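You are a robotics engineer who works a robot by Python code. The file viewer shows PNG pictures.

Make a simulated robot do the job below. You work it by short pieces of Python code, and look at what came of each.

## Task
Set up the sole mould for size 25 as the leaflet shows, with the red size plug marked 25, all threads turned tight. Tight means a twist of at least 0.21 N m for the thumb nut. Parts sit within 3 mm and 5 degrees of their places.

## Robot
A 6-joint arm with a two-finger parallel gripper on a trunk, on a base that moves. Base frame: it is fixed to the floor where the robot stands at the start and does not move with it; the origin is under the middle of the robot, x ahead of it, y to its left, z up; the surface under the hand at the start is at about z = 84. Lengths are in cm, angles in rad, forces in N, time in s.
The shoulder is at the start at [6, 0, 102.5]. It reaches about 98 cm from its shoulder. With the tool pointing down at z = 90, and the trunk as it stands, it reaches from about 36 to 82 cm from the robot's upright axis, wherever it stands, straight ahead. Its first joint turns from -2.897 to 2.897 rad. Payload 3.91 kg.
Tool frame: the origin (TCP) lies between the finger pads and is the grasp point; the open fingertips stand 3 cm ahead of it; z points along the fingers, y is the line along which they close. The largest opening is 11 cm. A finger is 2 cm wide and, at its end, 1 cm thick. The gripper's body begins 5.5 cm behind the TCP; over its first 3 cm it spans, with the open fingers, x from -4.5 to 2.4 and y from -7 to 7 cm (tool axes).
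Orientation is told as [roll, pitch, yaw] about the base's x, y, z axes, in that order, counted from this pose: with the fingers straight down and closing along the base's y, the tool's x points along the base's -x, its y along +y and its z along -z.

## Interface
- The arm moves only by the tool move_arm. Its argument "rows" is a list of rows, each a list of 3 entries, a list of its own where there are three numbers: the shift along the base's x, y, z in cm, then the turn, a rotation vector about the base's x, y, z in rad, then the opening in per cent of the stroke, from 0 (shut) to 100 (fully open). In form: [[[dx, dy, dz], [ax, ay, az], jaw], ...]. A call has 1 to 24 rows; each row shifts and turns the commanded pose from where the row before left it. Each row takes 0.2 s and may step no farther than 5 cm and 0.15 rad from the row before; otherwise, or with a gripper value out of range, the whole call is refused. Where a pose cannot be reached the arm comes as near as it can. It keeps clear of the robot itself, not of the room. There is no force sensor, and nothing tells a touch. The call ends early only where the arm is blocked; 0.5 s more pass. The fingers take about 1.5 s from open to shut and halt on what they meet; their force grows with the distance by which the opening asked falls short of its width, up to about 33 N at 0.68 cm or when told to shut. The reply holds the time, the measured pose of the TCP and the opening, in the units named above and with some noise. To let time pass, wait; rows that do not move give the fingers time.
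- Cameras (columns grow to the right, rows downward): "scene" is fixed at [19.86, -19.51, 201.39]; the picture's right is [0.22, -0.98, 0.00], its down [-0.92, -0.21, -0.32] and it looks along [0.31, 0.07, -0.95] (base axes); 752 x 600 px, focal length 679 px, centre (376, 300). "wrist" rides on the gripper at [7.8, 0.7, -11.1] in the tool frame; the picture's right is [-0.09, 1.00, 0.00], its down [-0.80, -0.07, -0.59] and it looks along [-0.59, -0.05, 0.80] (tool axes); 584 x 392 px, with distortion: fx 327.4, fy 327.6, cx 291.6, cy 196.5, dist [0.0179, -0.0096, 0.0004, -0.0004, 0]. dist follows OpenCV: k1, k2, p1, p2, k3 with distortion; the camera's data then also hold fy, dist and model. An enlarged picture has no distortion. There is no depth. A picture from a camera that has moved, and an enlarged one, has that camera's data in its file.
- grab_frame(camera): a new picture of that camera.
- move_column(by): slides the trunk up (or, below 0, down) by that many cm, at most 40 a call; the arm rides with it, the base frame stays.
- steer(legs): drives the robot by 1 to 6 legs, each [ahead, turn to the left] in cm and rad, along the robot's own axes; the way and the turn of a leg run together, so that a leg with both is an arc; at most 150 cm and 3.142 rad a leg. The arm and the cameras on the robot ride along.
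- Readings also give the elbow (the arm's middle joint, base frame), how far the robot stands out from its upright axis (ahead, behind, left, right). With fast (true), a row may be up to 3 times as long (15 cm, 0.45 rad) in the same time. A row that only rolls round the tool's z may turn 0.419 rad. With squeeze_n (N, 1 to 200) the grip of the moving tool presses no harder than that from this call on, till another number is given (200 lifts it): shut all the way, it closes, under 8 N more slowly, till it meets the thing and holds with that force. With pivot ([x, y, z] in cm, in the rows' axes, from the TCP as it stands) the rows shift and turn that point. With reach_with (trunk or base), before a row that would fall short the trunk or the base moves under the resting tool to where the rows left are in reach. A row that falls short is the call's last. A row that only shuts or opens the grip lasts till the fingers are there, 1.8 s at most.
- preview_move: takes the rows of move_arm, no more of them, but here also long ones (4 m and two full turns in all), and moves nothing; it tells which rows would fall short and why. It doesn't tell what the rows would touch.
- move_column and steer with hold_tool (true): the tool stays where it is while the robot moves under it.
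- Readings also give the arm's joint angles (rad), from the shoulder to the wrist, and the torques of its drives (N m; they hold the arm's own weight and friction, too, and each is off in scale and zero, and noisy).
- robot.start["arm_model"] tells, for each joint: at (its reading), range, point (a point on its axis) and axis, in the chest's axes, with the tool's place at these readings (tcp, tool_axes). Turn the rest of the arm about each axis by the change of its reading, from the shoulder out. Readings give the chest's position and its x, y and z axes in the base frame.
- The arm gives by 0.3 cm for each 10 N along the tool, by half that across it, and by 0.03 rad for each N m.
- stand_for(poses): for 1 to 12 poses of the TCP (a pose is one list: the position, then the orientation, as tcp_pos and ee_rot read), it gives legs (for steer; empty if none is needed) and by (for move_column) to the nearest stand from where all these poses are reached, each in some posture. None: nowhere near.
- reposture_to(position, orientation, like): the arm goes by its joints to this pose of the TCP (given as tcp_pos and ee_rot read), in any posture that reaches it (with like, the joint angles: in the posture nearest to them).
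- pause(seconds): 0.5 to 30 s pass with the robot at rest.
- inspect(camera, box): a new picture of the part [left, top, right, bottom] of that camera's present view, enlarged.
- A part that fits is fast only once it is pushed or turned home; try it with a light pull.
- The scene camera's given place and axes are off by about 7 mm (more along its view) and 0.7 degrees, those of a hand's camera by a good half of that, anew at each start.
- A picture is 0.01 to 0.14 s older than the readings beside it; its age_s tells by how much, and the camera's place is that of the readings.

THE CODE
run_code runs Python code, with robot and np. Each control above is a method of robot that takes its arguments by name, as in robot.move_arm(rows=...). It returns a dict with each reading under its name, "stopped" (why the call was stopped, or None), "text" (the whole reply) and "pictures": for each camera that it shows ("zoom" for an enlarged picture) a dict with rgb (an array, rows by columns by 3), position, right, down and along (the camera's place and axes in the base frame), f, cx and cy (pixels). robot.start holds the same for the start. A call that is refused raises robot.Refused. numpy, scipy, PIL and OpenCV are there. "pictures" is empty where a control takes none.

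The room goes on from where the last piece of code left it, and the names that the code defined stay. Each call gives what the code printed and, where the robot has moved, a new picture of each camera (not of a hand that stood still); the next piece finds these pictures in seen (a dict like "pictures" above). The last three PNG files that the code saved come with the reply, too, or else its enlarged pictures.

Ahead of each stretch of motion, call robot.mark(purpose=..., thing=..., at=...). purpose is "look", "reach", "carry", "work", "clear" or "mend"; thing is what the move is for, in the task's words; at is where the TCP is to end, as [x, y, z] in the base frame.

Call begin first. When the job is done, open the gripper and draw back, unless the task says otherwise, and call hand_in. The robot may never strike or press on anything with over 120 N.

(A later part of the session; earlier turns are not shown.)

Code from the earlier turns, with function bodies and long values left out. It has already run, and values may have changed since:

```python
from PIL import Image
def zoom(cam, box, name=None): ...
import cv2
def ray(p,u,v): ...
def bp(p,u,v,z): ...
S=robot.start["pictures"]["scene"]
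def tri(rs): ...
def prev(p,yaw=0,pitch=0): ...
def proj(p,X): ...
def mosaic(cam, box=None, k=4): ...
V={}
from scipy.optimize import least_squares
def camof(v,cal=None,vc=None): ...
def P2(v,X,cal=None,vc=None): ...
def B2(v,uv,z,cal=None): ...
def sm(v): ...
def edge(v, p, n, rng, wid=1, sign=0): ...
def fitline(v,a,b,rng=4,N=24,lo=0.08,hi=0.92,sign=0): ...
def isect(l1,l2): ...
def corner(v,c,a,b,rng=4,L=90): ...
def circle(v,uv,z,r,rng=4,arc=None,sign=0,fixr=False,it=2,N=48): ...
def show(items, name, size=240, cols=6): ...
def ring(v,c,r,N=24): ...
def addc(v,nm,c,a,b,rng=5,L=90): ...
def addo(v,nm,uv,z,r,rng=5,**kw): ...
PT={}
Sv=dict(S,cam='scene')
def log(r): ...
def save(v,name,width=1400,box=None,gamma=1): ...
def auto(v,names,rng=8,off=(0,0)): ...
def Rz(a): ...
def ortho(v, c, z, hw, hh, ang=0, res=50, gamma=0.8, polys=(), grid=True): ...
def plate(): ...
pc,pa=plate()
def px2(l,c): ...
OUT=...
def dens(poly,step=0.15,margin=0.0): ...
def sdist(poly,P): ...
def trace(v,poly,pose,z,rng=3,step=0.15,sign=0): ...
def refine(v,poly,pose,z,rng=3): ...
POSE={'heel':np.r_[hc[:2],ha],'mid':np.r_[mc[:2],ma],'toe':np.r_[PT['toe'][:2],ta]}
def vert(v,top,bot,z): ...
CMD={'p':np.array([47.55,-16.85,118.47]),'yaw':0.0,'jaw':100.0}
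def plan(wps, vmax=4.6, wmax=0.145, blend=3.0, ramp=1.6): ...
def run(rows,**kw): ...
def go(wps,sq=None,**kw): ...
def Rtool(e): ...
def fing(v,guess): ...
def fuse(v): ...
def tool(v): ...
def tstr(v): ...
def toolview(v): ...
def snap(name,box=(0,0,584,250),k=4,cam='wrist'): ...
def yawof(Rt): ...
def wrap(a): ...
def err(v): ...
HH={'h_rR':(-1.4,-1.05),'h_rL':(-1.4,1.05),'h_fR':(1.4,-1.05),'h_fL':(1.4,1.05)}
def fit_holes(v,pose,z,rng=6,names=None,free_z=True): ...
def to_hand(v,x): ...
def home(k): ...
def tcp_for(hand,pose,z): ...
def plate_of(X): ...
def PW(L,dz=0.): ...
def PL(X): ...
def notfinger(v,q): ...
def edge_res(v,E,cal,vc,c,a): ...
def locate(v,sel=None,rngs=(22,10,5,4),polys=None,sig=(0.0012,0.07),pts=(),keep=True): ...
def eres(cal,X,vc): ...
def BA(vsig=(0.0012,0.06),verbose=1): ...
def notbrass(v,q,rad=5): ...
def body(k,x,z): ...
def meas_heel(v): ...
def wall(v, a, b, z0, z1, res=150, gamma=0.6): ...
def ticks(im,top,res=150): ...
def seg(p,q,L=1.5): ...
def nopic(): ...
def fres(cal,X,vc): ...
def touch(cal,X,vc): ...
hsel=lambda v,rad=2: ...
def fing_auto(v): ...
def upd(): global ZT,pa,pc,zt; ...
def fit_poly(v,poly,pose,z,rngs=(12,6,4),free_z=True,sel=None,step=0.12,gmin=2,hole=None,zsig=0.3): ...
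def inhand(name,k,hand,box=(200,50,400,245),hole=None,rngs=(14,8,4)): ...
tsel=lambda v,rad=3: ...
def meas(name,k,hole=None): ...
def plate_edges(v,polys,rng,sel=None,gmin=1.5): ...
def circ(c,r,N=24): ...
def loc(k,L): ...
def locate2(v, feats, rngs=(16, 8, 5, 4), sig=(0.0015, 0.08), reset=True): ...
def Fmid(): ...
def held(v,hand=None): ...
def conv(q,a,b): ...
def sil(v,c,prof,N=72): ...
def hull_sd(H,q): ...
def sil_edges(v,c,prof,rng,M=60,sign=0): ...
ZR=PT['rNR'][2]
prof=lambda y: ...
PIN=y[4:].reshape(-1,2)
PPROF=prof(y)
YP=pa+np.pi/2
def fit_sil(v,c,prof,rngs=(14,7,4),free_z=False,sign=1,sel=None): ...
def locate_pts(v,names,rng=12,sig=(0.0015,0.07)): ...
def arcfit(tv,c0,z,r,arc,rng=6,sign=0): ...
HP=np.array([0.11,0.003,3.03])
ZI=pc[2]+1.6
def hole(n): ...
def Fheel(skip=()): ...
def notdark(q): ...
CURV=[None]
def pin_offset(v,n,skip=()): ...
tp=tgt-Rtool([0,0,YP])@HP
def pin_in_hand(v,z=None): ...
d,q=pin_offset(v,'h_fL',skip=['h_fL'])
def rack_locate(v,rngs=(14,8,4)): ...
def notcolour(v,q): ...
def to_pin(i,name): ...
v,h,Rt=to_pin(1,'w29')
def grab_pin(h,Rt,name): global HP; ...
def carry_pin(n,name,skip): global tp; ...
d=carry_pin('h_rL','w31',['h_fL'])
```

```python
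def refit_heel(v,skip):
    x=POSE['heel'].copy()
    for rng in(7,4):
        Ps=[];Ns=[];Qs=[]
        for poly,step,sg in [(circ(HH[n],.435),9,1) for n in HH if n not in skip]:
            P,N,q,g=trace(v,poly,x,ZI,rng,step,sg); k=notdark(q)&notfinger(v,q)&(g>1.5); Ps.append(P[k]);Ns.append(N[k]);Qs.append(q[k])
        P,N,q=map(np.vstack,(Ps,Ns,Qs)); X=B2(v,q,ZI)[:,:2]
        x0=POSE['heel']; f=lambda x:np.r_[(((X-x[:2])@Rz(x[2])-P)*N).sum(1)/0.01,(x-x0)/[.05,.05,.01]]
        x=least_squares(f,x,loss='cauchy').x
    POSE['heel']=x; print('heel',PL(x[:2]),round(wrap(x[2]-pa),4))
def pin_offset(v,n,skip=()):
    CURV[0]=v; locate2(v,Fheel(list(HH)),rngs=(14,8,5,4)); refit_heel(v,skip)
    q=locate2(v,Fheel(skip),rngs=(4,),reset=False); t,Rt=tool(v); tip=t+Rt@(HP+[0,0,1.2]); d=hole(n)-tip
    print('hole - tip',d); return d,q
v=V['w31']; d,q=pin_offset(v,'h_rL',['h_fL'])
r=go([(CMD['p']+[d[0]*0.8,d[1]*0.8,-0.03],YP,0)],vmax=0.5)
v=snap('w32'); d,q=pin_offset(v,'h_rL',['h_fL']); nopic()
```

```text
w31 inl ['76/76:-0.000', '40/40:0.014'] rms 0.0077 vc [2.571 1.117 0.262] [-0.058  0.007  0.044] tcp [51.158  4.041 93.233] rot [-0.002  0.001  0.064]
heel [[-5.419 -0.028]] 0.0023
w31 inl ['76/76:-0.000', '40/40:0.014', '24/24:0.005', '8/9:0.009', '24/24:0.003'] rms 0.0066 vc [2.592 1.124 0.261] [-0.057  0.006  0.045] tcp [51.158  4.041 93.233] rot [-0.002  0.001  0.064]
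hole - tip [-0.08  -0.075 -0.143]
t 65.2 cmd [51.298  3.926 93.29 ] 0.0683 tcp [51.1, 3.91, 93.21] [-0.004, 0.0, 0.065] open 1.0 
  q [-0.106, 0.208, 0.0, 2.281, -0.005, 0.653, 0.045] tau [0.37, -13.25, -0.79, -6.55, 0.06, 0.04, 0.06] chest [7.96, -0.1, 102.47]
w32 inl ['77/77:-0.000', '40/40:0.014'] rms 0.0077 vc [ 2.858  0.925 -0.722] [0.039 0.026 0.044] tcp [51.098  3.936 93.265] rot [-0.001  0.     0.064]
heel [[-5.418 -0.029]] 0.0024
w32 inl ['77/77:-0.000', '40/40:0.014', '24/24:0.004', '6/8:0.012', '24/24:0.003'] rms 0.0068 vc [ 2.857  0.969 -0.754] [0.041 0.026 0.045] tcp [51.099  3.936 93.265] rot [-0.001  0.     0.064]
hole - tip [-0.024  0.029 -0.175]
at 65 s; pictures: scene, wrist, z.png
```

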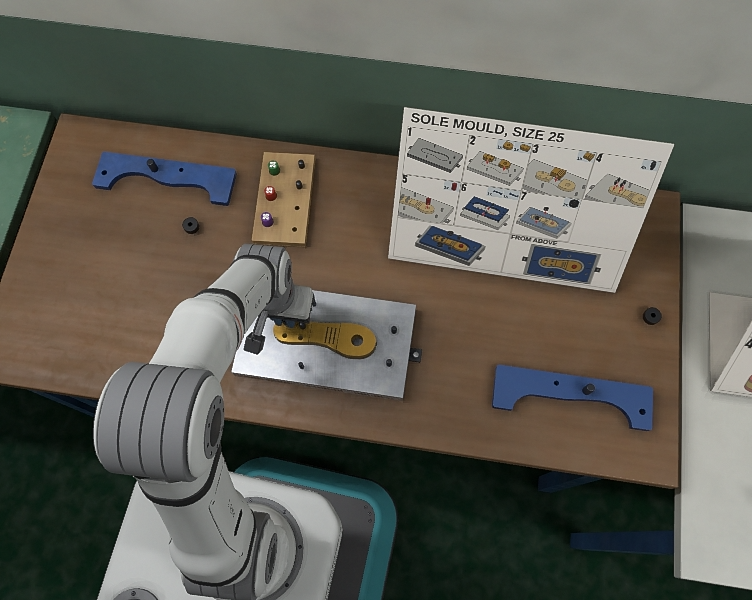

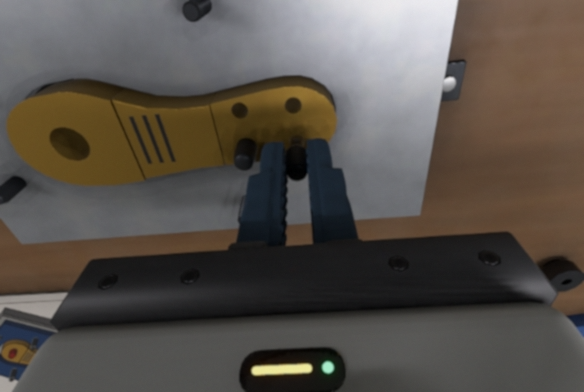

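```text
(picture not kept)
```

```python
robot.mark(purpose="work",thing="pin",at=[float(a) for a in tp])
zseat=CMD['p'][2]+d[2]-1.2
r=go([((CMD['p'][0]+d[0],CMD['p'][1]+d[1]*0.5,zseat-0.55),YP,0)],vmax=0.5)
v=snap('w33'); d,q=pin_offset(v,'h_rL',['h_fL','h_rL']); pin_in_hand(v)
r=go([((CMD['p'][0],CMD['p'][1],zseat+0.2),YP,0)],vmax=0.4)
v=snap('w34'); d,q=pin_offset(v,'h_rL',['h_fL','h_rL']); pin_in_hand(v)
show([(V[n],np.array([1180,560]),250,[],n) for n in('w33','w34')],'b.png',500,2)
```

```text
t 66.6 cmd [51.274  3.94  91.365] 0.0683 tcp [51.11, 3.91, 91.81] [-0.002, -0.004, 0.065] open 1.0 
  q [-0.106, 0.239, 0.0, 2.293, -0.003, 0.604, 0.045] tau [0.17, -9.68, -0.8, -3.97, -0.19, 0.5, 0.13] chest [7.93, -0.1, 102.5]
w33 inl ['52/52:-0.000', '40/40:0.014'] rms 0.0079 vc [ 2.736  0.693 -0.091] [-0.007 -0.055 -0.008] tcp [51.121  3.924 91.799] rot [ 0.    -0.004  0.064]
heel [[-5.409 -0.032]] 0.0029
w33 inl ['52/52:-0.000', '40/40:0.014', '23/23:0.001', '24/24:0.003'] rms 0.0069 vc [ 2.734  0.682 -0.089] [-0.008 -0.055 -0.008] tcp [51.12   3.924 91.799] rot [ 0.    -0.004  0.064]
hole - tip [-0.067  0.023  1.291]
pin top in hand [-0.015  0.008  1.576] 1.0
t 67.9 cmd [51.274  3.94  92.115] 0.0683 tcp [51.06, 3.77, 92.11] [-0.002, 0.0, 0.065] open 1.0 
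  q [-0.105, 0.232, 0.0, 2.29, -0.003, 0.62, 0.044] tau [-0.27, -13.38, -0.78, -6.67, -0.05, 0.18, 0.12] chest [7.97, -0.1, 102.47]
w34 inl ['60/60:-0.000', '40/40:0.013'] rms 0.0079 vc [2.468 1.073 0.275] [ 0.039  0.081 -0.069] tcp [51.122  3.874 92.136] rot [-0.     0.     0.064]
heel [[-5.375 -0.035]] -0.0038
w34 inl ['60/60:-0.000', '40/40:0.013', '23/23:0.003', '24/24:0.003'] rms 0.0068 vc [2.468 1.065 0.278] [ 0.039  0.081 -0.069] tcp [51.122  3.874 92.136] rot [-0.     0.     0.064]
hole - tip [-0.042  0.036  0.954]
pin top in hand [-0.021  0.006  1.576] 1.0
at 68 s; pictures: scene, wrist, b.png
```

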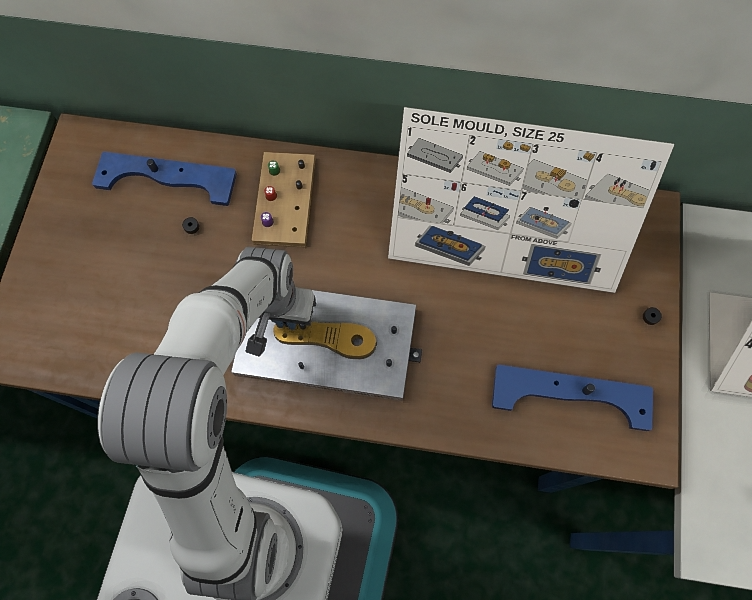

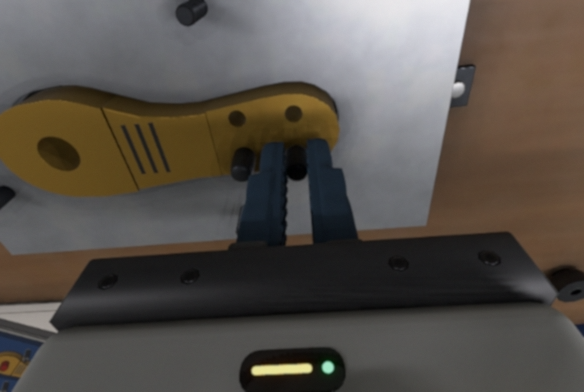

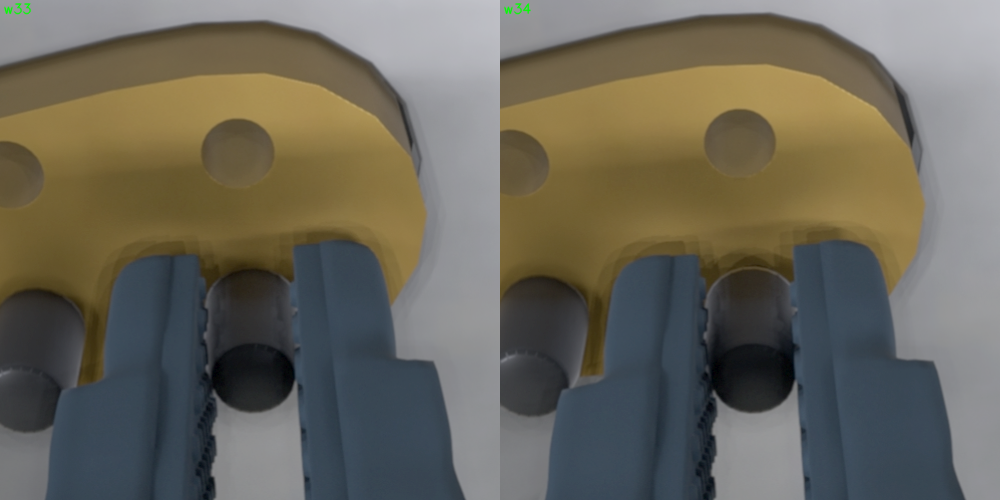

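```python
CURV[0]=V['w31']
c,gq,n=fit_sil(V['w31'],hole('h_fL'),PPROF,free_z=True,sel=lambda q:notfinger(V['w31'],q)); print('first pin',c-hole('h_fL'),gq,n)
r=go([((CMD['p'][0],CMD['p'][1],zseat-0.3),YP,0)],vmax=0.5)
robot.mark(purpose="clear",thing="pin",at=[51.1,3.9,94.8])
r=run([[[0,0,0.1],[0,0,0],0],[[0,0,0],[0,0,0],15.5]])
v,h,Rt=to_pin(2,'w35')
```

```text
first pin [ 0.12   0.012 -0.128] 0.77 70
t 68.7 cmd [51.274  3.94  91.615] 0.0683 tcp [51.13, 3.9, 91.7] [-0.002, -0.004, 0.065] open 1.0 
  q [-0.105, 0.239, 0.0, 2.295, -0.005, 0.606, 0.044] tau [0.41, -11.92, -0.75, -4.77, 0.07, 0.26, 0.04] chest [7.95, -0.1, 102.49]
t 69.4 cmd [51.274  3.94  91.715] 0.0683 tcp [51.13, 3.91, 91.68] [-0.002, -0.002, 0.065] open 1.7 
  q [-0.105, 0.239, 0.0, 2.293, -0.003, 0.607, 0.044] tau [0.05, -12.7, -0.87, -6.63, -0.03, 0.12, 0.13] chest [7.97, -0.1, 102.47]
t 72.2 cmd [79.173  9.454 91.4  ] 0.0683 tcp [78.89, 9.45, 91.52] [-0.003, 0.002, 0.065] open 2.37 
  q [-0.145, 0.817, 0.0, 1.274, -0.003, 1.052, 0.082] tau [0.16, -25.38, -0.82, -8.23, 0.0, 0.03, 0.1] chest [7.98, -0.1, 102.47]
w35 inl ['89/89:-0.000'] rms 0.0019 vc [ 0.85   0.357 -0.482] [-0.042 -0.007 -0.05 ] tcp [78.874  9.419 91.482] rot [-0.003  0.002  0.063]
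[78.959  9.398 86.019] [78.963  9.394] 0.62 in hand [-0.095 -0.008  5.462]
at 72 s; pictures: scene, wrist, b.png
```

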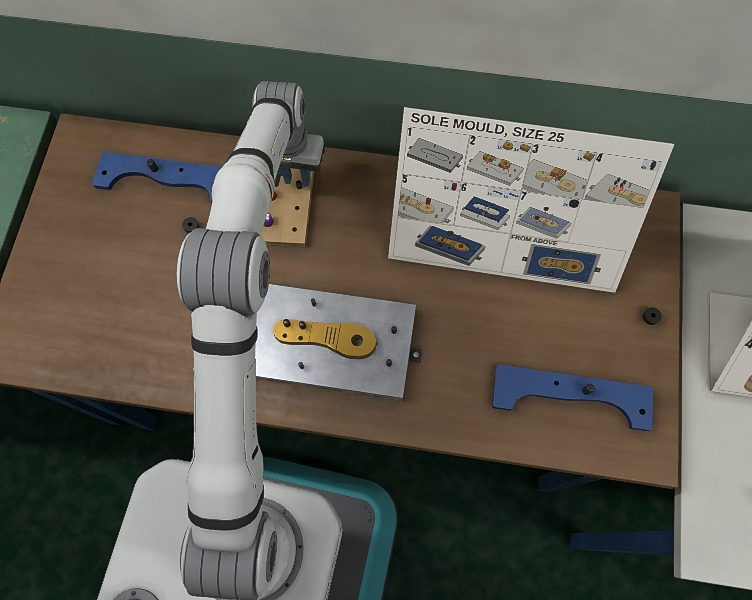

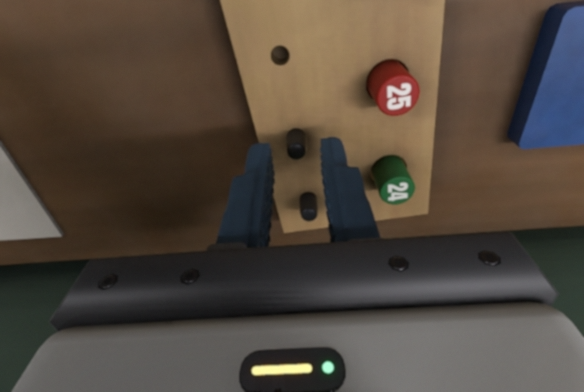

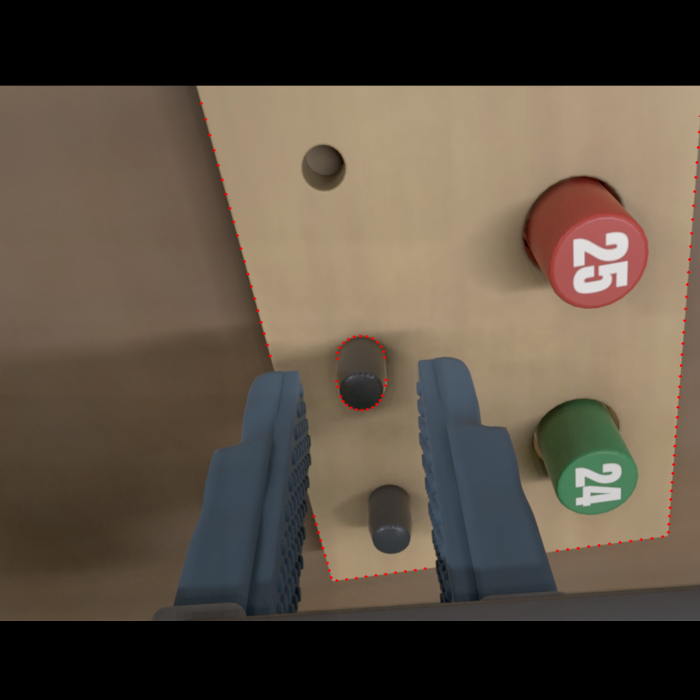

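```python
grab_pin(h,Rt,'w36')
def carry_pin(n,name,skip):
    global tp
    tp=hole(n)-Rtool([0,0,YP])@HP
    robot.mark(purpose="carry",thing="pin",at=[float(a) for a in tp])
    c=tp-np.array([-0.24,0.0,0.02]); p0=CMD['p'].copy()
    r=go([((p0[0],p0[1],91.6),YP,0),((p0[0],p0[1],95.8),YP,0),((c[0],c[1],95.8),YP,0),((c[0],c[1],c[2]+1.5),YP,0)],vmax=4,blend=1.2,ramp=2.5)
    v=snap(name); pin_in_hand(v); d,q=pin_offset(v,n,skip)
    show([(v,np.array([1180,560]),300,[q],'')],'b.png',500,1); return d
d=carry_pin('h_fR','w37',['h_fL','h_rL'])
```

```text
t 73.4 cmd [79.264  9.445 89.188] 0.0683 tcp [79.01, 9.3, 89.15] [-0.003, 0.002, 0.065] open 2.18 
  q [-0.143, 0.85, 0.0, 1.279, -0.003, 1.016, 0.08] tau [0.13, -26.01, -0.85, -8.36, -0.01, 0.0, 0.1] chest [7.98, -0.1, 102.47]
t 74.2 cmd [79.264  9.445 89.188] 0.0683 tcp [78.99, 9.3, 89.2] [-0.003, 0.0, 0.065] open 1.04 
  q [-0.143, 0.848, 0.0, 1.281, -0.003, 1.014, 0.08] tau [0.35, -26.02, -0.76, -7.42, 0.0, 0.28, 0.06] chest [7.98, -0.09, 102.48]
w36 inl ['62/62:-0.000'] rms 0.0013 vc [0.333 0.309 0.062] [-0.009  0.076  0.024] tcp [79.014  9.34  89.204] rot [-0.003  0.001  0.064]
pin top in hand [0.149 0.026 1.485] 0.67
HP [0.149 0.026 3.185]
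t 77.1 cmd [49.558  0.979 93.279] 0.0683 tcp [49.14, 0.68, 93.34] [-0.003, 0.002, 0.065] open 1.04 
  q [-0.024, 0.168, 0.0, 2.339, -0.005, 0.639, -0.037] tau [-0.32, -11.66, -0.75, -6.92, -0.04, 0.02, 0.15] chest [7.94, -0.1, 102.48]
pin top in hand [ 0.153 -0.003  1.485] 0.71
w37 inl ['55/55:0.001', '40/40:0.014'] rms 0.0082 vc [1.177 1.169 0.123] [-0.     0.101  0.019] tcp [49.155  0.82  93.312] rot [-0.002  0.003  0.064]
heel [[-5.378 -0.045]] -0.0096
w37 inl ['55/55:0.001', '40/40:0.014', '24/24:0.002', '2/2:0.002'] rms 0.0075 vc [1.165 1.18  0.125] [0.    0.102 0.019] tcp [49.155  0.82  93.312] rot [-0.002  0.003  0.064]
hole - tip [ 0.16   0.176 -0.313]
at 77 s; pictures: scene, wrist, b.png
```

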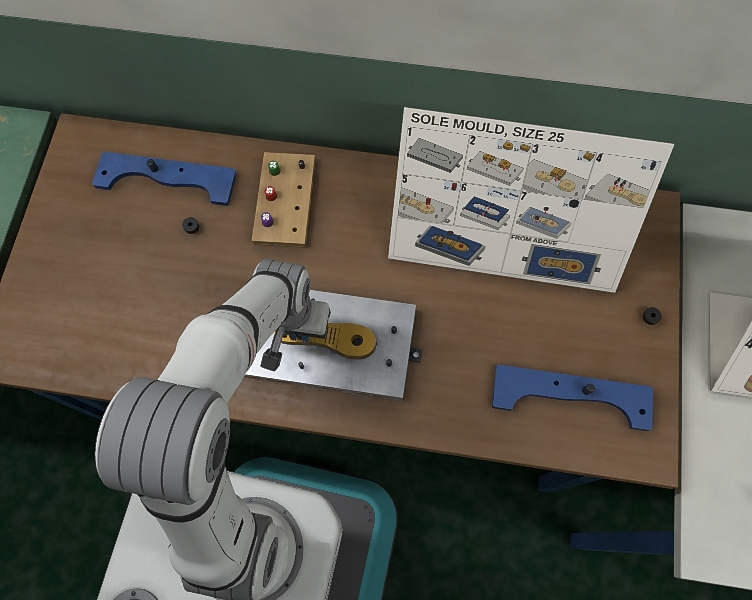

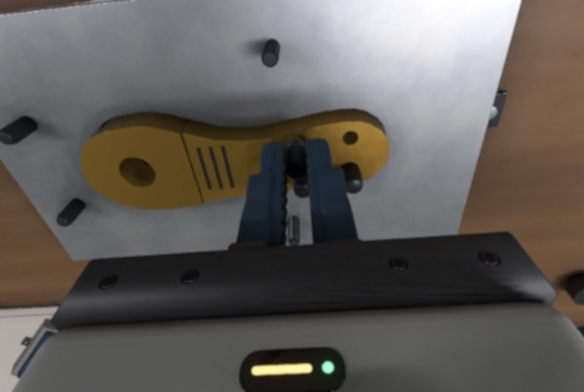

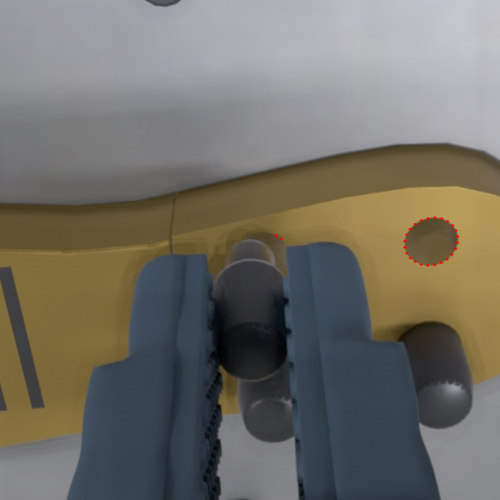

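```python
def refit_heel(v,skip):
    x=POSE['heel'].copy()
    for rng in(6,4):
        Ps=[];Ns=[];Qs=[]
        for poly,step,sg in [(circ(HH[n],.435),9,1) for n in HH if n not in skip]+[(OUT['heel'],0.12,0)]:
            P,N,q,g=trace(v,poly,x,ZI,rng,step,sg); k=notdark(q)&notfinger(v,q)&(g>1.5)
            if step<1: k&=(P[:,1]<0)&(P[:,0]<2.7)
            Ps.append(P[k]);Ns.append(N[k]);Qs.append(q[k])
        P,N,q=map(np.vstack,(Ps,Ns,Qs)); X=B2(v,q,ZI)[:,:2]
        x0=POSE['heel']; f=lambda x:np.r_[(((X-x[:2])@Rz(x[2])-P)*N).sum(1)/0.01,(x-x0)/[.05,.05,.01]]
        s_=least_squares(f,x,loss='cauchy'); x=s_.x
    POSE['heel']=x; print('heel',PL(x[:2]),round(wrap(x[2]-pa),4),len(q),np.median(np.abs(s_.fun)).round(2))
sk=['h_fL','h_rL']
d,q=pin_offset(V['w37'],'h_fR',sk)
r=go([(CMD['p']+[d[0]*0.8,d[1]*0.85,d[2]+0.1],YP,0)],vmax=0.5)
v=snap('w38'); d,q=pin_offset(v,'h_fR',sk)
show([(v,np.array([1180,560]),200,[q,ring(v,hole('h_fR'),.435)],'')],'b.png',500,1)
```

```text
w37 inl ['55/55:0.001', '40/40:0.014'] rms 0.0082 vc [1.177 1.169 0.123] [-0.     0.101  0.019] tcp [49.155  0.82  93.312] rot [-0.002  0.003  0.064]
heel [[-5.383 -0.04 ]] -0.0049 85 0.21
w37 inl ['55/55:0.000', '40/40:0.014', '24/24:0.002', '2/2:0.011'] rms 0.0075 vc [1.193 1.2   0.177] [-0.    0.1   0.02] tcp [49.155  0.82  93.312] rot [-0.002  0.003  0.064]
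hole - tip [ 0.172  0.177 -0.314]
t 77.7 cmd [49.696  1.129 93.065] 0.0683 tcp [49.41, 0.93, 93.12] [-0.003, 0.002, 0.065] open 1.04 
  q [-0.026, 0.176, 0.0, 2.334, -0.005, 0.635, -0.033] tau [0.42, -11.69, -0.91, -6.72, 0.07, 0.17, 0.06] chest [7.96, -0.1, 102.47]
w38 inl ['49/49:0.001', '40/40:0.015'] rms 0.0084 vc [1.047 1.093 0.076] [ 0.058 -0.043  0.001] tcp [49.46   0.936 93.111] rot [-0.002  0.003  0.064]
heel [[-5.384 -0.042]] -0.0055 92 0.21
w38 inl ['49/49:0.000', '40/40:0.015', '24/24:0.003', '10/10:0.002'] rms 0.0076 vc [1.059 1.124 0.12 ] [ 0.058 -0.043  0.002] tcp [49.46   0.935 93.111] rot [-0.002  0.003  0.064]
hole - tip [-0.138  0.064 -0.112]
at 78 s; pictures: scene, wrist, b.png
```

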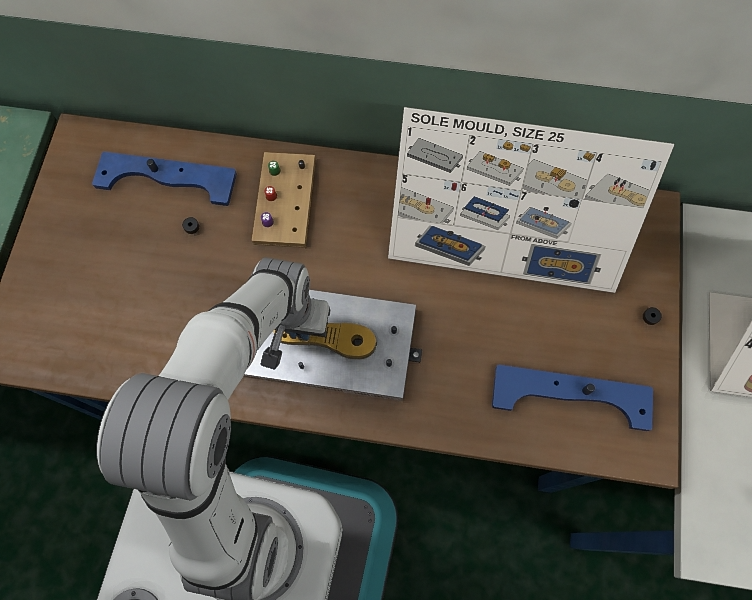

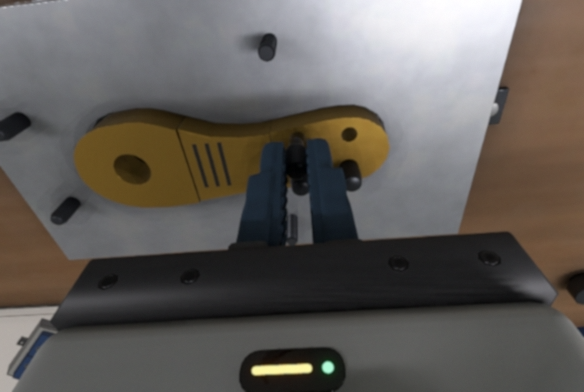

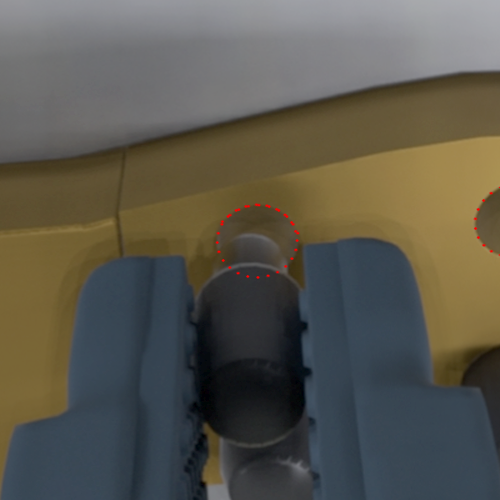

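```python
r=go([(CMD['p']+[d[0]*0.8,d[1]*0.9,-0.04],YP,0)],vmax=0.5)
v=snap('w39'); d,q=pin_offset(v,'h_fR',sk)
def push_pin(d,n,name,sk):
    robot.mark(purpose="work",thing="pin",at=[float(a) for a in tp])
    zseat=CMD['p'][2]+d[2]-1.29
    r=go([((CMD['p'][0]+d[0]*0.6,CMD['p'][1]+d[1]*0.6,zseat-0.25),YP,0)],vmax=0.5)
    v=snap(name); d,q=pin_offset(v,n,sk+[n]); pin_in_hand(v)
    show([(v,np.array([1180,560]),250,[q],'')],'b.png',500,1)
if np.hypot(*d[:2])<0.07: push_pin(d,'h_fR','w40',sk)
else: nopic()
```

```text
t 78.2 cmd [49.585  1.187 93.025] 0.0683 tcp [49.39, 0.94, 92.99] [-0.003, 0.002, 0.065] open 1.04 
  q [-0.03, 0.176, 0.0, 2.337, -0.005, 0.63, -0.031] tau [0.12, -11.62, -0.74, -6.41, 0.06, 0.03, 0.05] chest [7.96, -0.09, 102.47]
w39 inl ['49/49:0.000', '40/40:0.014'] rms 0.0082 vc [1.593 1.189 0.291] [-0.089  0.069 -0.032] tcp [49.35   1.015 92.979] rot [-0.002  0.003  0.064]
heel [[-5.381 -0.035]] -0.005 83 0.21
w39 inl ['49/49:-0.000', '40/40:0.014', '24/24:0.003', '0/0:0.000'] rms 0.0074 vc [1.561 1.24  0.395] [-0.09   0.069 -0.031] tcp [49.349  1.015 92.979] rot [-0.002  0.003  0.064]
hole - tip [-0.022 -0.019  0.019]
t 79.4 cmd [49.572  1.175 91.505] 0.0683 tcp [49.31, 0.95, 91.81] [-0.003, 0.0, 0.065] open 1.04 
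  q [-0.031, 0.204, 0.0, 2.347, -0.005, 0.592, -0.03] tau [0.1, -9.32, -0.82, -5.32, 0.21, -0.1, 0.05] chest [7.92, -0.1, 102.49]
w40 inl ['43/43:0.000', '40/40:0.014'] rms 0.0082 vc [ 1.524  1.209 -0.443] [ 0.009  0.022 -0.03 ] tcp [49.335  1.062 91.781] rot [-0.002  0.001  0.064]
heel [[-5.398 -0.017]] -0.0025 66 0.3
w40 inl ['43/43:-0.000', '40/40:0.014', '24/24:0.004'] rms 0.0075 vc [ 1.536  1.269 -0.277] [ 0.008  0.02  -0.03 ] tcp [49.334  1.061 91.781] rot [-0.002  0.001  0.064]
hole - tip [ 0.008 -0.051  1.218]
pin top in hand [0.151 0.021 1.485] 0.79
at 79 s; pictures: scene, wrist, b.png
```

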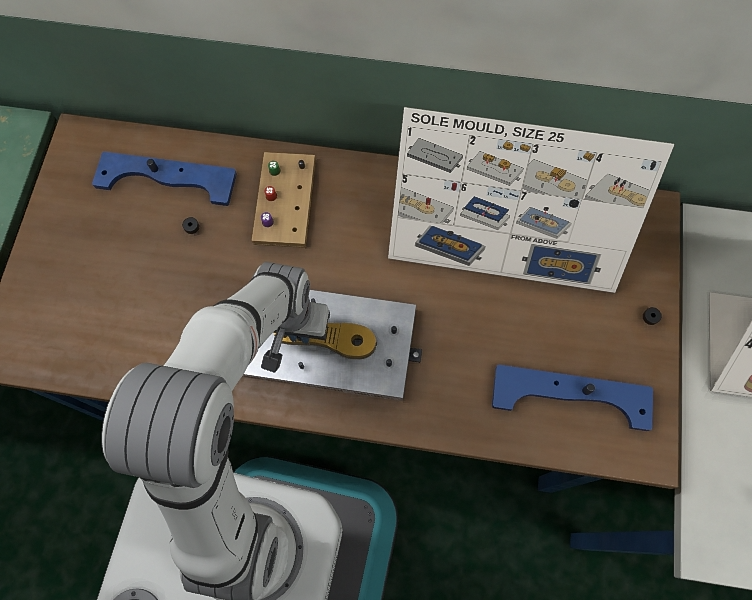

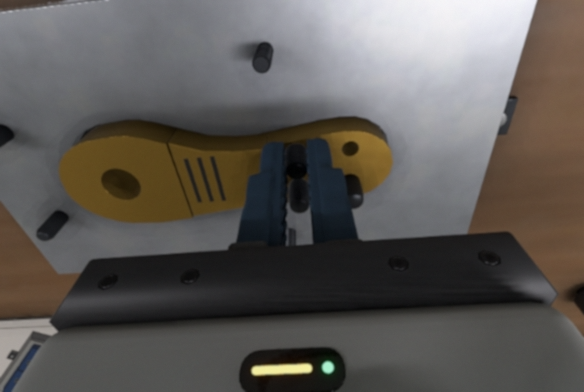

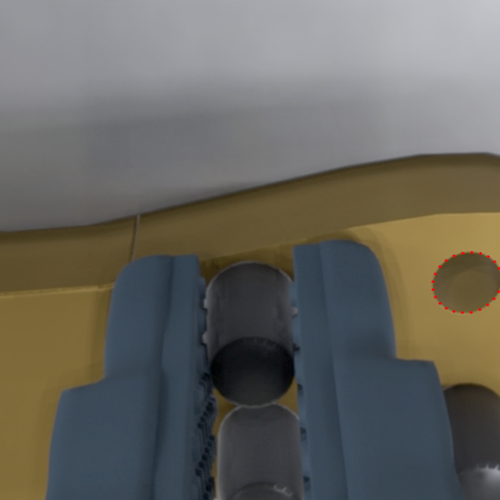

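```python
robot.mark(purpose="clear",thing="pin",at=[49.3,1.0,94.8])
r=run([[[0,0,0.2],[0,0,0],0],[[0,0,0],[0,0,0],15.5]])
v,h,Rt=to_pin(3,'w41')
```

```text
t 80.1 cmd [49.572  1.175 91.705] 0.0683 tcp [49.47, 0.99, 91.64] [-0.003, 0.0, 0.065] open 1.73 
  q [-0.031, 0.206, 0.0, 2.346, -0.005, 0.593, -0.03] tau [-0.09, -12.65, -0.8, -6.25, -0.02, 0.07, 0.13] chest [7.95, -0.1, 102.47]
t 83.1 cmd [83.615 10.142 91.4  ] 0.0683 tcp [83.31, 10.04, 91.33] [-0.003, 0.002, 0.065] open 2.43 
  q [-0.143, 0.944, 0.0, 1.025, -0.003, 1.175, 0.079] tau [0.0, -27.35, -0.78, -9.07, 0.01, 0.18, 0.11] chest [7.98, -0.1, 102.47]
w41 inl ['67/67:-0.000'] rms 0.0014 vc [ 0.146 -0.061  1.092] [-0.016  0.02   0.058] tcp [83.317 10.018 91.464] rot [-0.004  0.001  0.066]
[83.389 10.08  86.019] [83.405 10.082] 0.65 in hand [-0.083  0.077  5.445]
at 83 s; pictures: scene, wrist, b.png
```

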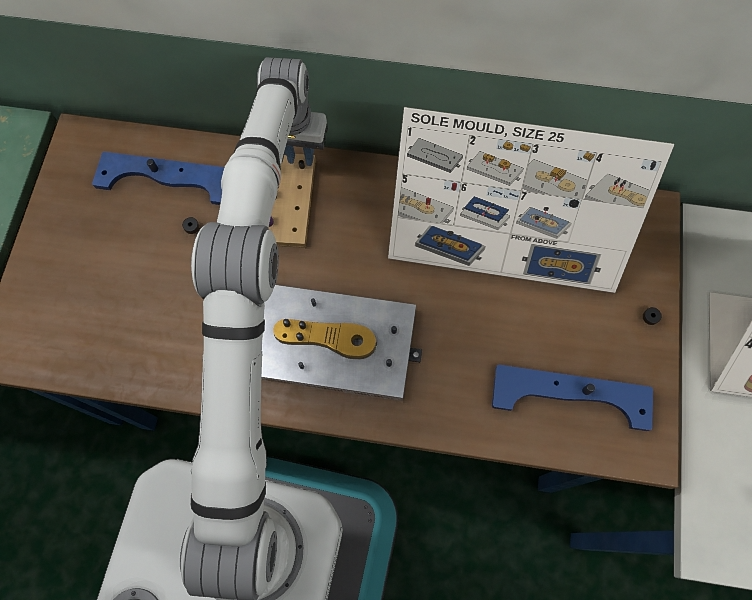

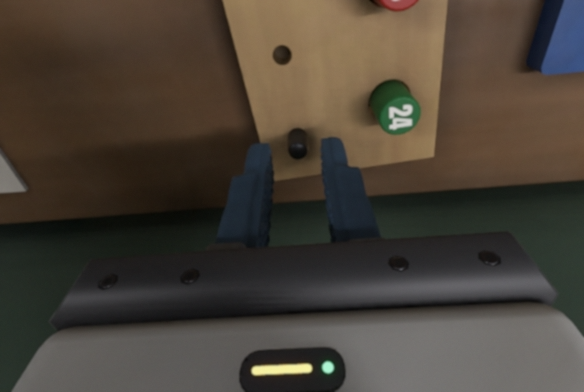

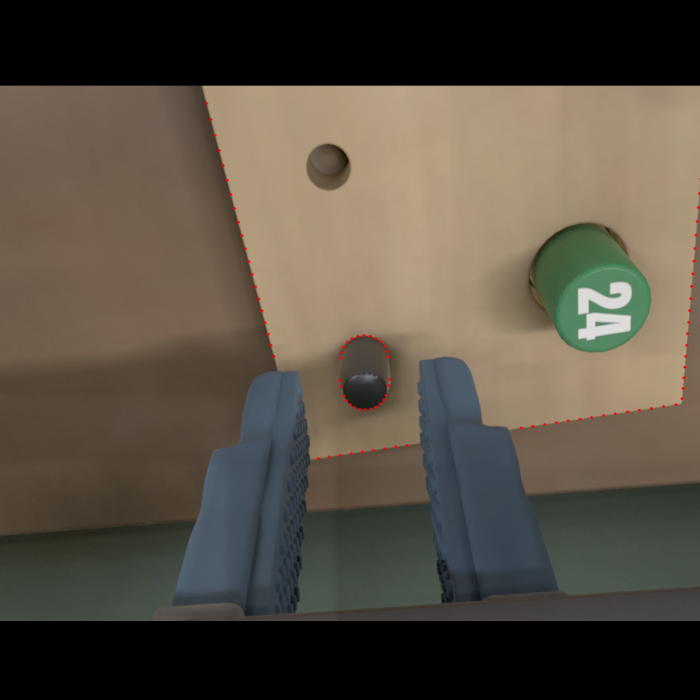

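```python
grab_pin(h,Rt,'w42')
sk=['h_fL','h_rL','h_fR']
d=carry_pin('h_rR','w43',sk)
```

```text
t 84.2 cmd [83.691 10.217 89.205] 0.0683 tcp [83.5, 9.97, 89.11] [-0.003, 0.002, 0.065] open 2.21 
  q [-0.143, 0.976, 0.0, 1.028, -0.003, 1.143, 0.08] tau [0.12, -28.56, -0.79, -8.53, 0.01, 0.03, 0.09] chest [7.98, -0.1, 102.48]
t 84.8 cmd [83.691 10.217 89.205] 0.0683 tcp [83.42, 9.98, 89.17] [-0.003, 0.002, 0.065] open 1.07 
  q [-0.143, 0.972, 0.0, 1.033, -0.003, 1.14, 0.08] tau [0.12, -28.05, -0.84, -8.92, 0.0, 0.19, 0.1] chest [7.98, -0.1, 102.47]
w42 inl ['70/70:-0.000'] rms 0.0025 vc [ 0.239 -0.368  1.964] [0.064 0.031 0.048] tcp [83.426 10.075 89.248] rot [-0.003  0.002  0.066]
pin top in hand [ 0.064 -0.005  1.528] 0.65
HP [ 0.064 -0.005  3.228]
t 87.8 cmd [49.306  3.82  93.322] 0.0683 tcp [49.05, 3.52, 93.43] [-0.003, 0.004, 0.065] open 1.07 
  q [-0.105, 0.166, 0.0, 2.335, -0.005, 0.646, 0.044] tau [-0.12, -11.59, -0.76, -6.44, -0.03, 0.06, 0.14] chest [7.99, -0.09, 102.47]
pin top in hand [0.088 0.003 1.528] 0.62
w43 inl ['46/46:-0.001', '40/40:0.014'] rms 0.0081 vc [ 1.388  0.194 -0.5  ] [-0.003  0.02   0.004] tcp [49.086  3.655 93.421] rot [-0.002  0.004  0.064]
heel [[-5.4   -0.024]] -0.0047 66 0.16
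w43 inl ['46/46:-0.000', '40/40:0.014', '7/7:-0.000'] rms 0.008 vc [ 1.353  0.22  -0.451] [-0.003  0.02   0.004] tcp [49.086  3.655 93.421] rot [-0.002  0.005  0.064]
hole - tip [-0.005  0.178 -0.379]
at 88 s; pictures: scene, wrist, b.png
```

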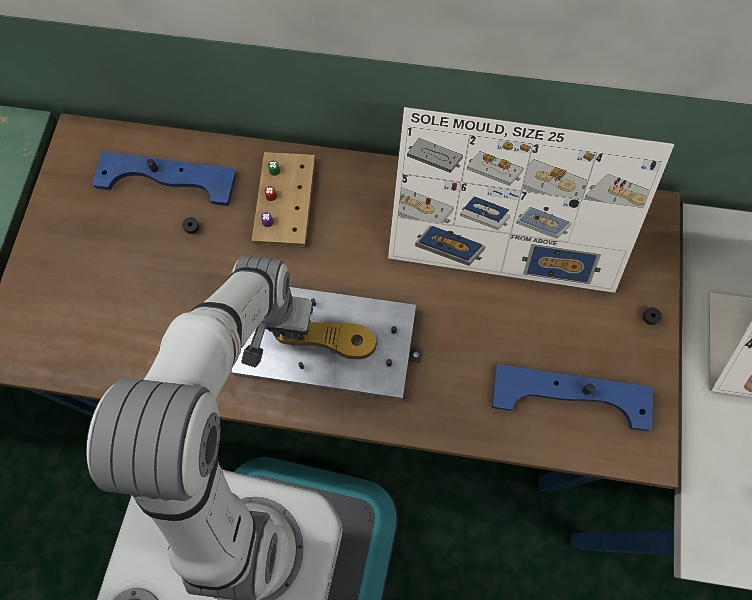

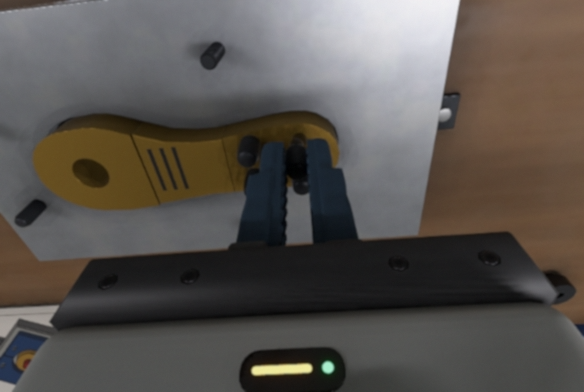

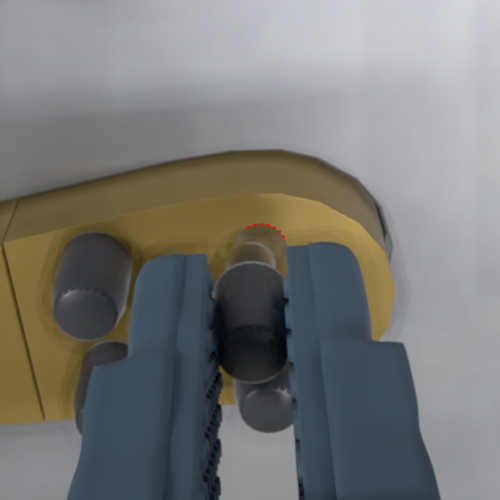

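```python
HP[0]=0.075; d[0]+=0.01
r=go([(CMD['p']+[d[0],d[1]*0.95,d[2]+0.12],YP,0)],vmax=0.5)
v=snap('w44'); d,q=pin_offset(v,'h_rR',sk)
if np.hypot(*d[:2])<0.07: push_pin(d,'h_rR','w45',sk)
else: nopic()
```

```text
t 88.3 cmd [49.31   3.989 93.063] 0.0683 tcp [49.07, 3.81, 93.1] [-0.003, 0.002, 0.065] open 1.07 
  q [-0.108, 0.171, 0.0, 2.339, -0.005, 0.635, 0.047] tau [-0.14, -11.64, -0.78, -6.57, 0.04, 0.02, 0.11] chest [7.96, -0.1, 102.47]
w44 inl ['45/45:-0.000', '40/40:0.014'] rms 0.0081 vc [ 1.255  0.944 -0.217] [-0.018 -0.047  0.011] tcp [49.034  3.795 93.155] rot [-0.002  0.003  0.064]
heel [[-5.398 -0.021]] -0.0049 59 0.17
w44 inl ['45/45:-0.000', '40/40:0.014', '0/0:0.000'] rms 0.0081 vc [ 1.255  0.943 -0.217] [-0.018 -0.047  0.011] tcp [49.034  3.795 93.155] rot [-0.002  0.003  0.064]
hole - tip [ 0.055  0.035 -0.113]
t 89.6 cmd [49.343  4.01  91.41 ] 0.0683 tcp [49.18, 3.81, 91.83] [-0.005, 0.0, 0.065] open 1.07 
  q [-0.112, 0.204, 0.0, 2.346, -0.009, 0.593, 0.054] tau [-1.39, -8.52, -0.81, -4.78, 0.33, -0.18, 0.12] chest [7.92, -0.12, 102.49]
w45 inl ['35/35:-0.001', '40/40:0.013'] rms 0.0078 vc [ 2.371  1.368 -0.467] [ 0.044 -0.039  0.004] tcp [49.157  3.855 91.808] rot [-0.003  0.002  0.064]
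heel [[-5.403  0.012]] -0.0136 43 0.36
w45 inl ['35/35:-0.001', '40/40:0.013'] rms 0.0078 vc [ 2.372  1.368 -0.467] [ 0.044 -0.04   0.004] tcp [49.157  3.855 91.808] rot [-0.003  0.002  0.064]
hole - tip [-0.031 -0.004  1.234]
pin top in hand [0.079 0.016 1.528] 0.83
at 90 s; pictures: scene, wrist, b.png
```

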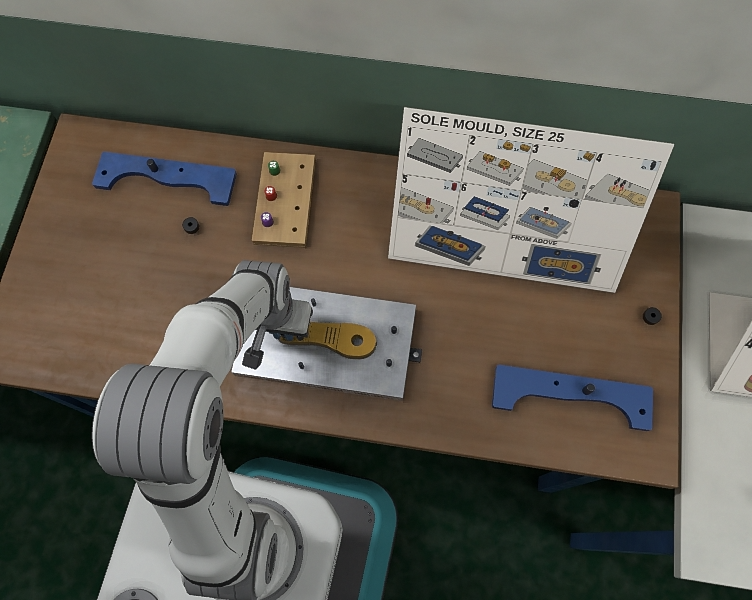

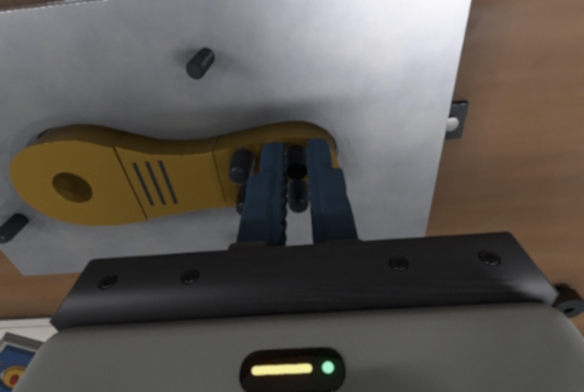

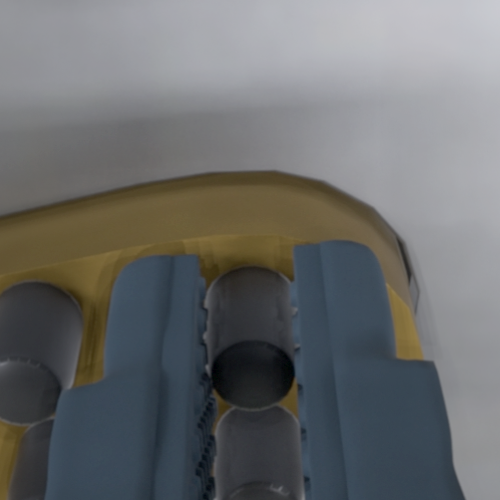

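```python
z0=ZR+2.1
c0=B2(V['s2'],np.array([186,270])/.8974,z0)[0]; print(c0)
prof=lambda y:[(y[0],0),(y[0],y[1]-0.08),(y[0]-0.08,y[1])]
y=np.r_[0.98,2.1,c0[:2]]; vs=['s2','w29','w35','w30','w36']
def vis(vn,q,y):
    v=V[vn]; X=B2(v,q,ZR); return np.linalg.norm(X[:,:2]-y[2:4],axis=1)>1.25
for rng in(14,7,4,3):
    Q=[sil_edges(V[vn],np.r_[y[2:4],ZR],prof(y),rng*(0.5 if vn=='s2' else 1),M=90) for vn in vs]; Q=[q[vis(vn,q,y)] for vn,q in zip(vs,Q)]
    f=lambda y:np.concatenate([hull_sd(sil(V[vn],np.r_[y[2:4],ZR],prof(y)),q) for vn,q in zip(vs,Q)])
    s_=least_squares(f,y,loss='cauchy',f_scale=1,jac=lambda x:np.array([(f(x+e*3e-3)-f(x-e*3e-3))/6e-3 for e in np.eye(len(x))]).T); y=s_.x
print(y,np.median(np.abs(s_.fun))); PLUG=y[2:4].copy(); GPROF=prof(y); PLH=y[1]; PLR=y[0]
show([(V[vn],sil(V[vn],np.r_[PLUG,ZR],GPROF).mean(0),60 if vn=='s2' else 150,[sil(V[vn],np.r_[PLUG,ZR],GPROF,36)],vn) for vn in vs],'a.png',300,5)
a,b=seg(PT['rNR'][:2],PT['rNR'][:2]+(PT['rFR']-PT['rNR'])[:2]*0.3); im1=ticks(wall(V['w2'],a,b,ZR+.3,ZR-2.5),0.3)
im2=ortho(V['w35'],PLUG,ZR+PLH,1.5,1.4,0.154,150,grid=False)
p=robot.inspect(camera='scene',box=[420,196,445,221])['pictures']['zoom']; im3=cv2.resize(p['rgb'],(526,420))
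Image.fromarray(np.hstack([im1[:420],im2[:420],im3])).save('b.png')
Sv=dict(S,cam='scene'); print('table far edge',B2(Sv,[(62,114),(260,139),(682,193)],ZT)); print('wall line',[B2(Sv,[(0,15),(752,108)],z) for z in(100,110,120)])
```

```text
[76.007 14.164 88.119]
[ 0.977  2.363 75.865 14.13 ] 0.5594213174433094
Traceback (most recent call last):
  File "code65", line 16, in <module>
    Image.fromarray(np.hstack([im1[:420],im2[:420],im3])).save('b.png')
                    ~~~~~~~~~^^^^^^^^^^^^^^^^^^^^^^^^^^^
ValueError: all the input array dimensions except for the concatenation axis must match exactly, but along dimension 0, the array at index 0 has size 419 and the array at index 1 has size 420
at 90 s; pictures: a.png
```

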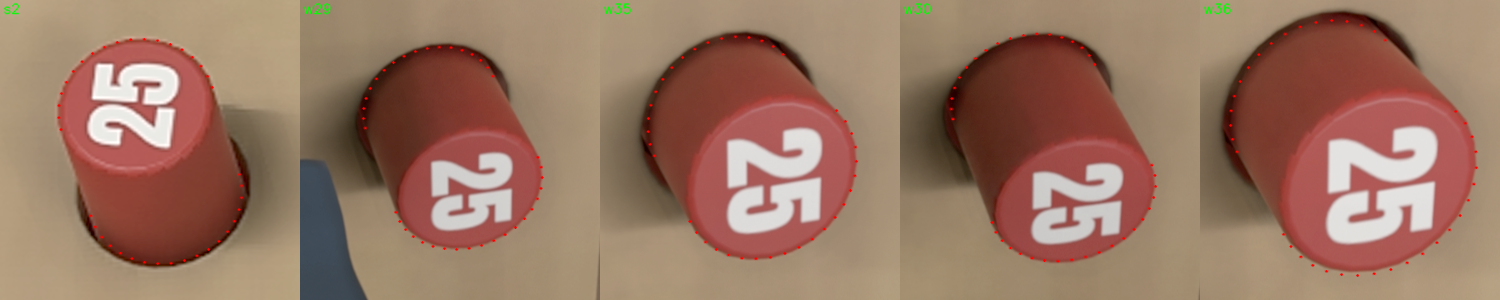

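```python
Image.fromarray(np.hstack([im1[:410],im2[:410],im3[:410]])).save('b.png')
Sv=dict(S,cam='scene'); print('table far edge',B2(Sv,[(62,114),(260,139),(682,193)],ZT)); print('wall line',[B2(Sv,[(0,15),(752,108)],z) for z in(60,80,100,110,120)])
p=robot.inspect(camera='scene',box=[440,232,480,262])['pictures']['zoom']; Image.fromarray(p['rgb']).resize((500,400)).save('c.png')
```

```text
table far edge [[ 85.835  61.624  84.014]
 [ 88.741  20.402  84.014]
 [ 94.445 -62.75   84.014]]
wall line [array([[124.327, 105.413,  60.   ],
       [136.569, -86.313,  60.   ]]), array([[109.651,  87.688,  80.   ],
       [120.164, -76.959,  80.   ]]), array([[ 94.975,  69.963, 100.   ],
       [103.759, -67.605, 100.   ]]), array([[ 87.637,  61.1  , 110.   ],
       [ 95.556, -62.928, 110.   ]]), array([[ 80.299,  52.238, 120.   ],
       [ 87.354, -58.251, 120.   ]])]
at 90 s; pictures: b.png, c.png
```

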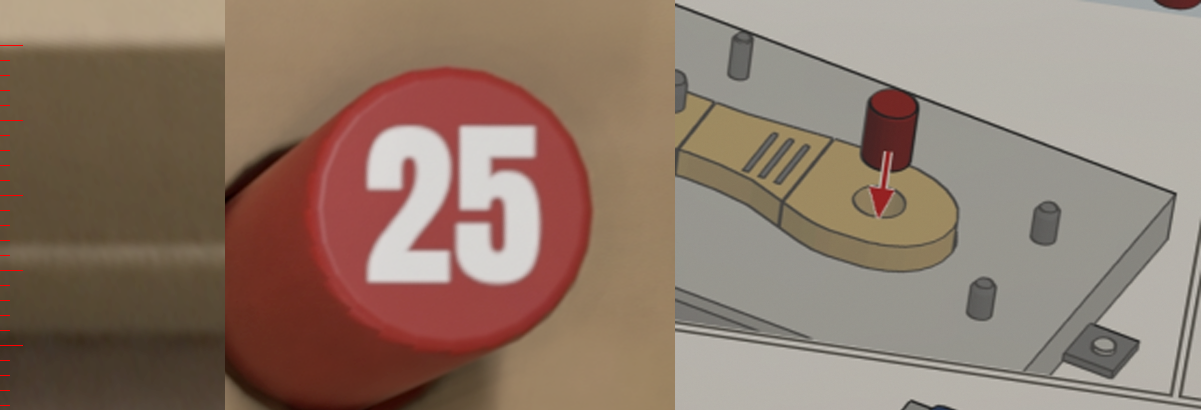

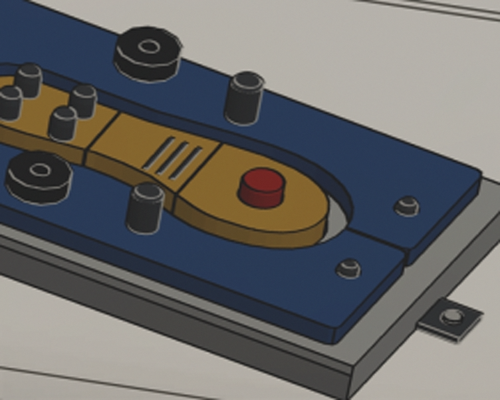

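```python
robot.mark(purpose="clear",thing="pin",at=[49.15,3.85,94.8])
r=run([[[0,0,0.3],[0,0,0],0],[[0,0,0],[0,0,0],15.5]])
g=np.r_[PLUG,ZR+2.33-1.1+3]; YG=0.154
robot.mark(purpose="reach",thing="red size plug",at=[float(a) for a in g])
p0=CMD['p'].copy(); gc=g-np.array([-0.24,-0.05,0.07])
r=go([((p0[0],p0[1],95.2),YP,15.5),((gc[0]-0.3,gc[1]-0.1,94.8),YG,31),((gc[0],gc[1],92.2),YG,31)],blend=1.3)
v=snap('w46',(100,0,480,250))
def rack_feats(v): 
    R_=np.array([PT[n][:2] for n in('rNL','rFL','rFR','rNR')])
    return [(PL(R_),0.3,0,ZR-pc[2],lambda P,q:notcolour(v,q))]+[(circ(PL(p)[0],0.472),9,0,ZR-pc[2],None) for p in PIN]
q=locate2(v,rack_feats(v),rngs=(14,8,4))
def fit_plug(v,c,free_z=False):
    return fit_sil(v,c,GPROF,sign=0,free_z=free_z,sel=lambda q:(np.linalg.norm(B2(v,q,c[2])[:,:2]-c[:2],axis=1)>1.3)&notfinger(v,q))
c,gq,n=fit_plug(v,np.r_[PLUG,ZR]); t,Rt=tool(v); h=Rt.T@(c-t); print(c,gq,n,h)
show([(v,np.array([v['cx'],v['cy']-250]),500,[q,sil(v,c,GPROF,36)],'')],'b.png',700,1)
```

```text
t 90.5 cmd [49.343  4.01  91.71 ] 0.0683 tcp [49.11, 3.79, 91.9] [-0.005, 0.0, 0.065] open 1.73 
  q [-0.113, 0.204, 0.0, 2.347, -0.009, 0.593, 0.058] tau [0.32, -12.24, -0.81, -6.1, 0.07, 0.09, 0.07] chest [7.96, -0.1, 102.47]
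t 92.7 cmd [76.105 14.18  92.2  ] 0.154 tcp [75.76, 14.02, 92.13] [-0.002, 0.002, 0.151] open 3.39 
  q [-0.223, 0.756, 0.0, 1.375, -0.003, 1.012, 0.072] tau [0.04, -25.45, -0.82, -8.23, 0.05, 0.04, 0.11] chest [7.99, -0.09, 102.48]
w46 inl ['69/69:0.001', '22/22:-0.003', '24/24:-0.001', '19/19:0.003', '0/0:0.000'] rms 0.0049 vc [-0.396 -0.582  2.605] [ 0.098  0.029 -0.033] tcp [75.845 14.045 92.061] rot [-0.003  0.001  0.154]
[75.843 14.178 86.019] 0.87 38 [-0.026  0.152  6.041]
at 93 s; pictures: scene, wrist, b.png
```

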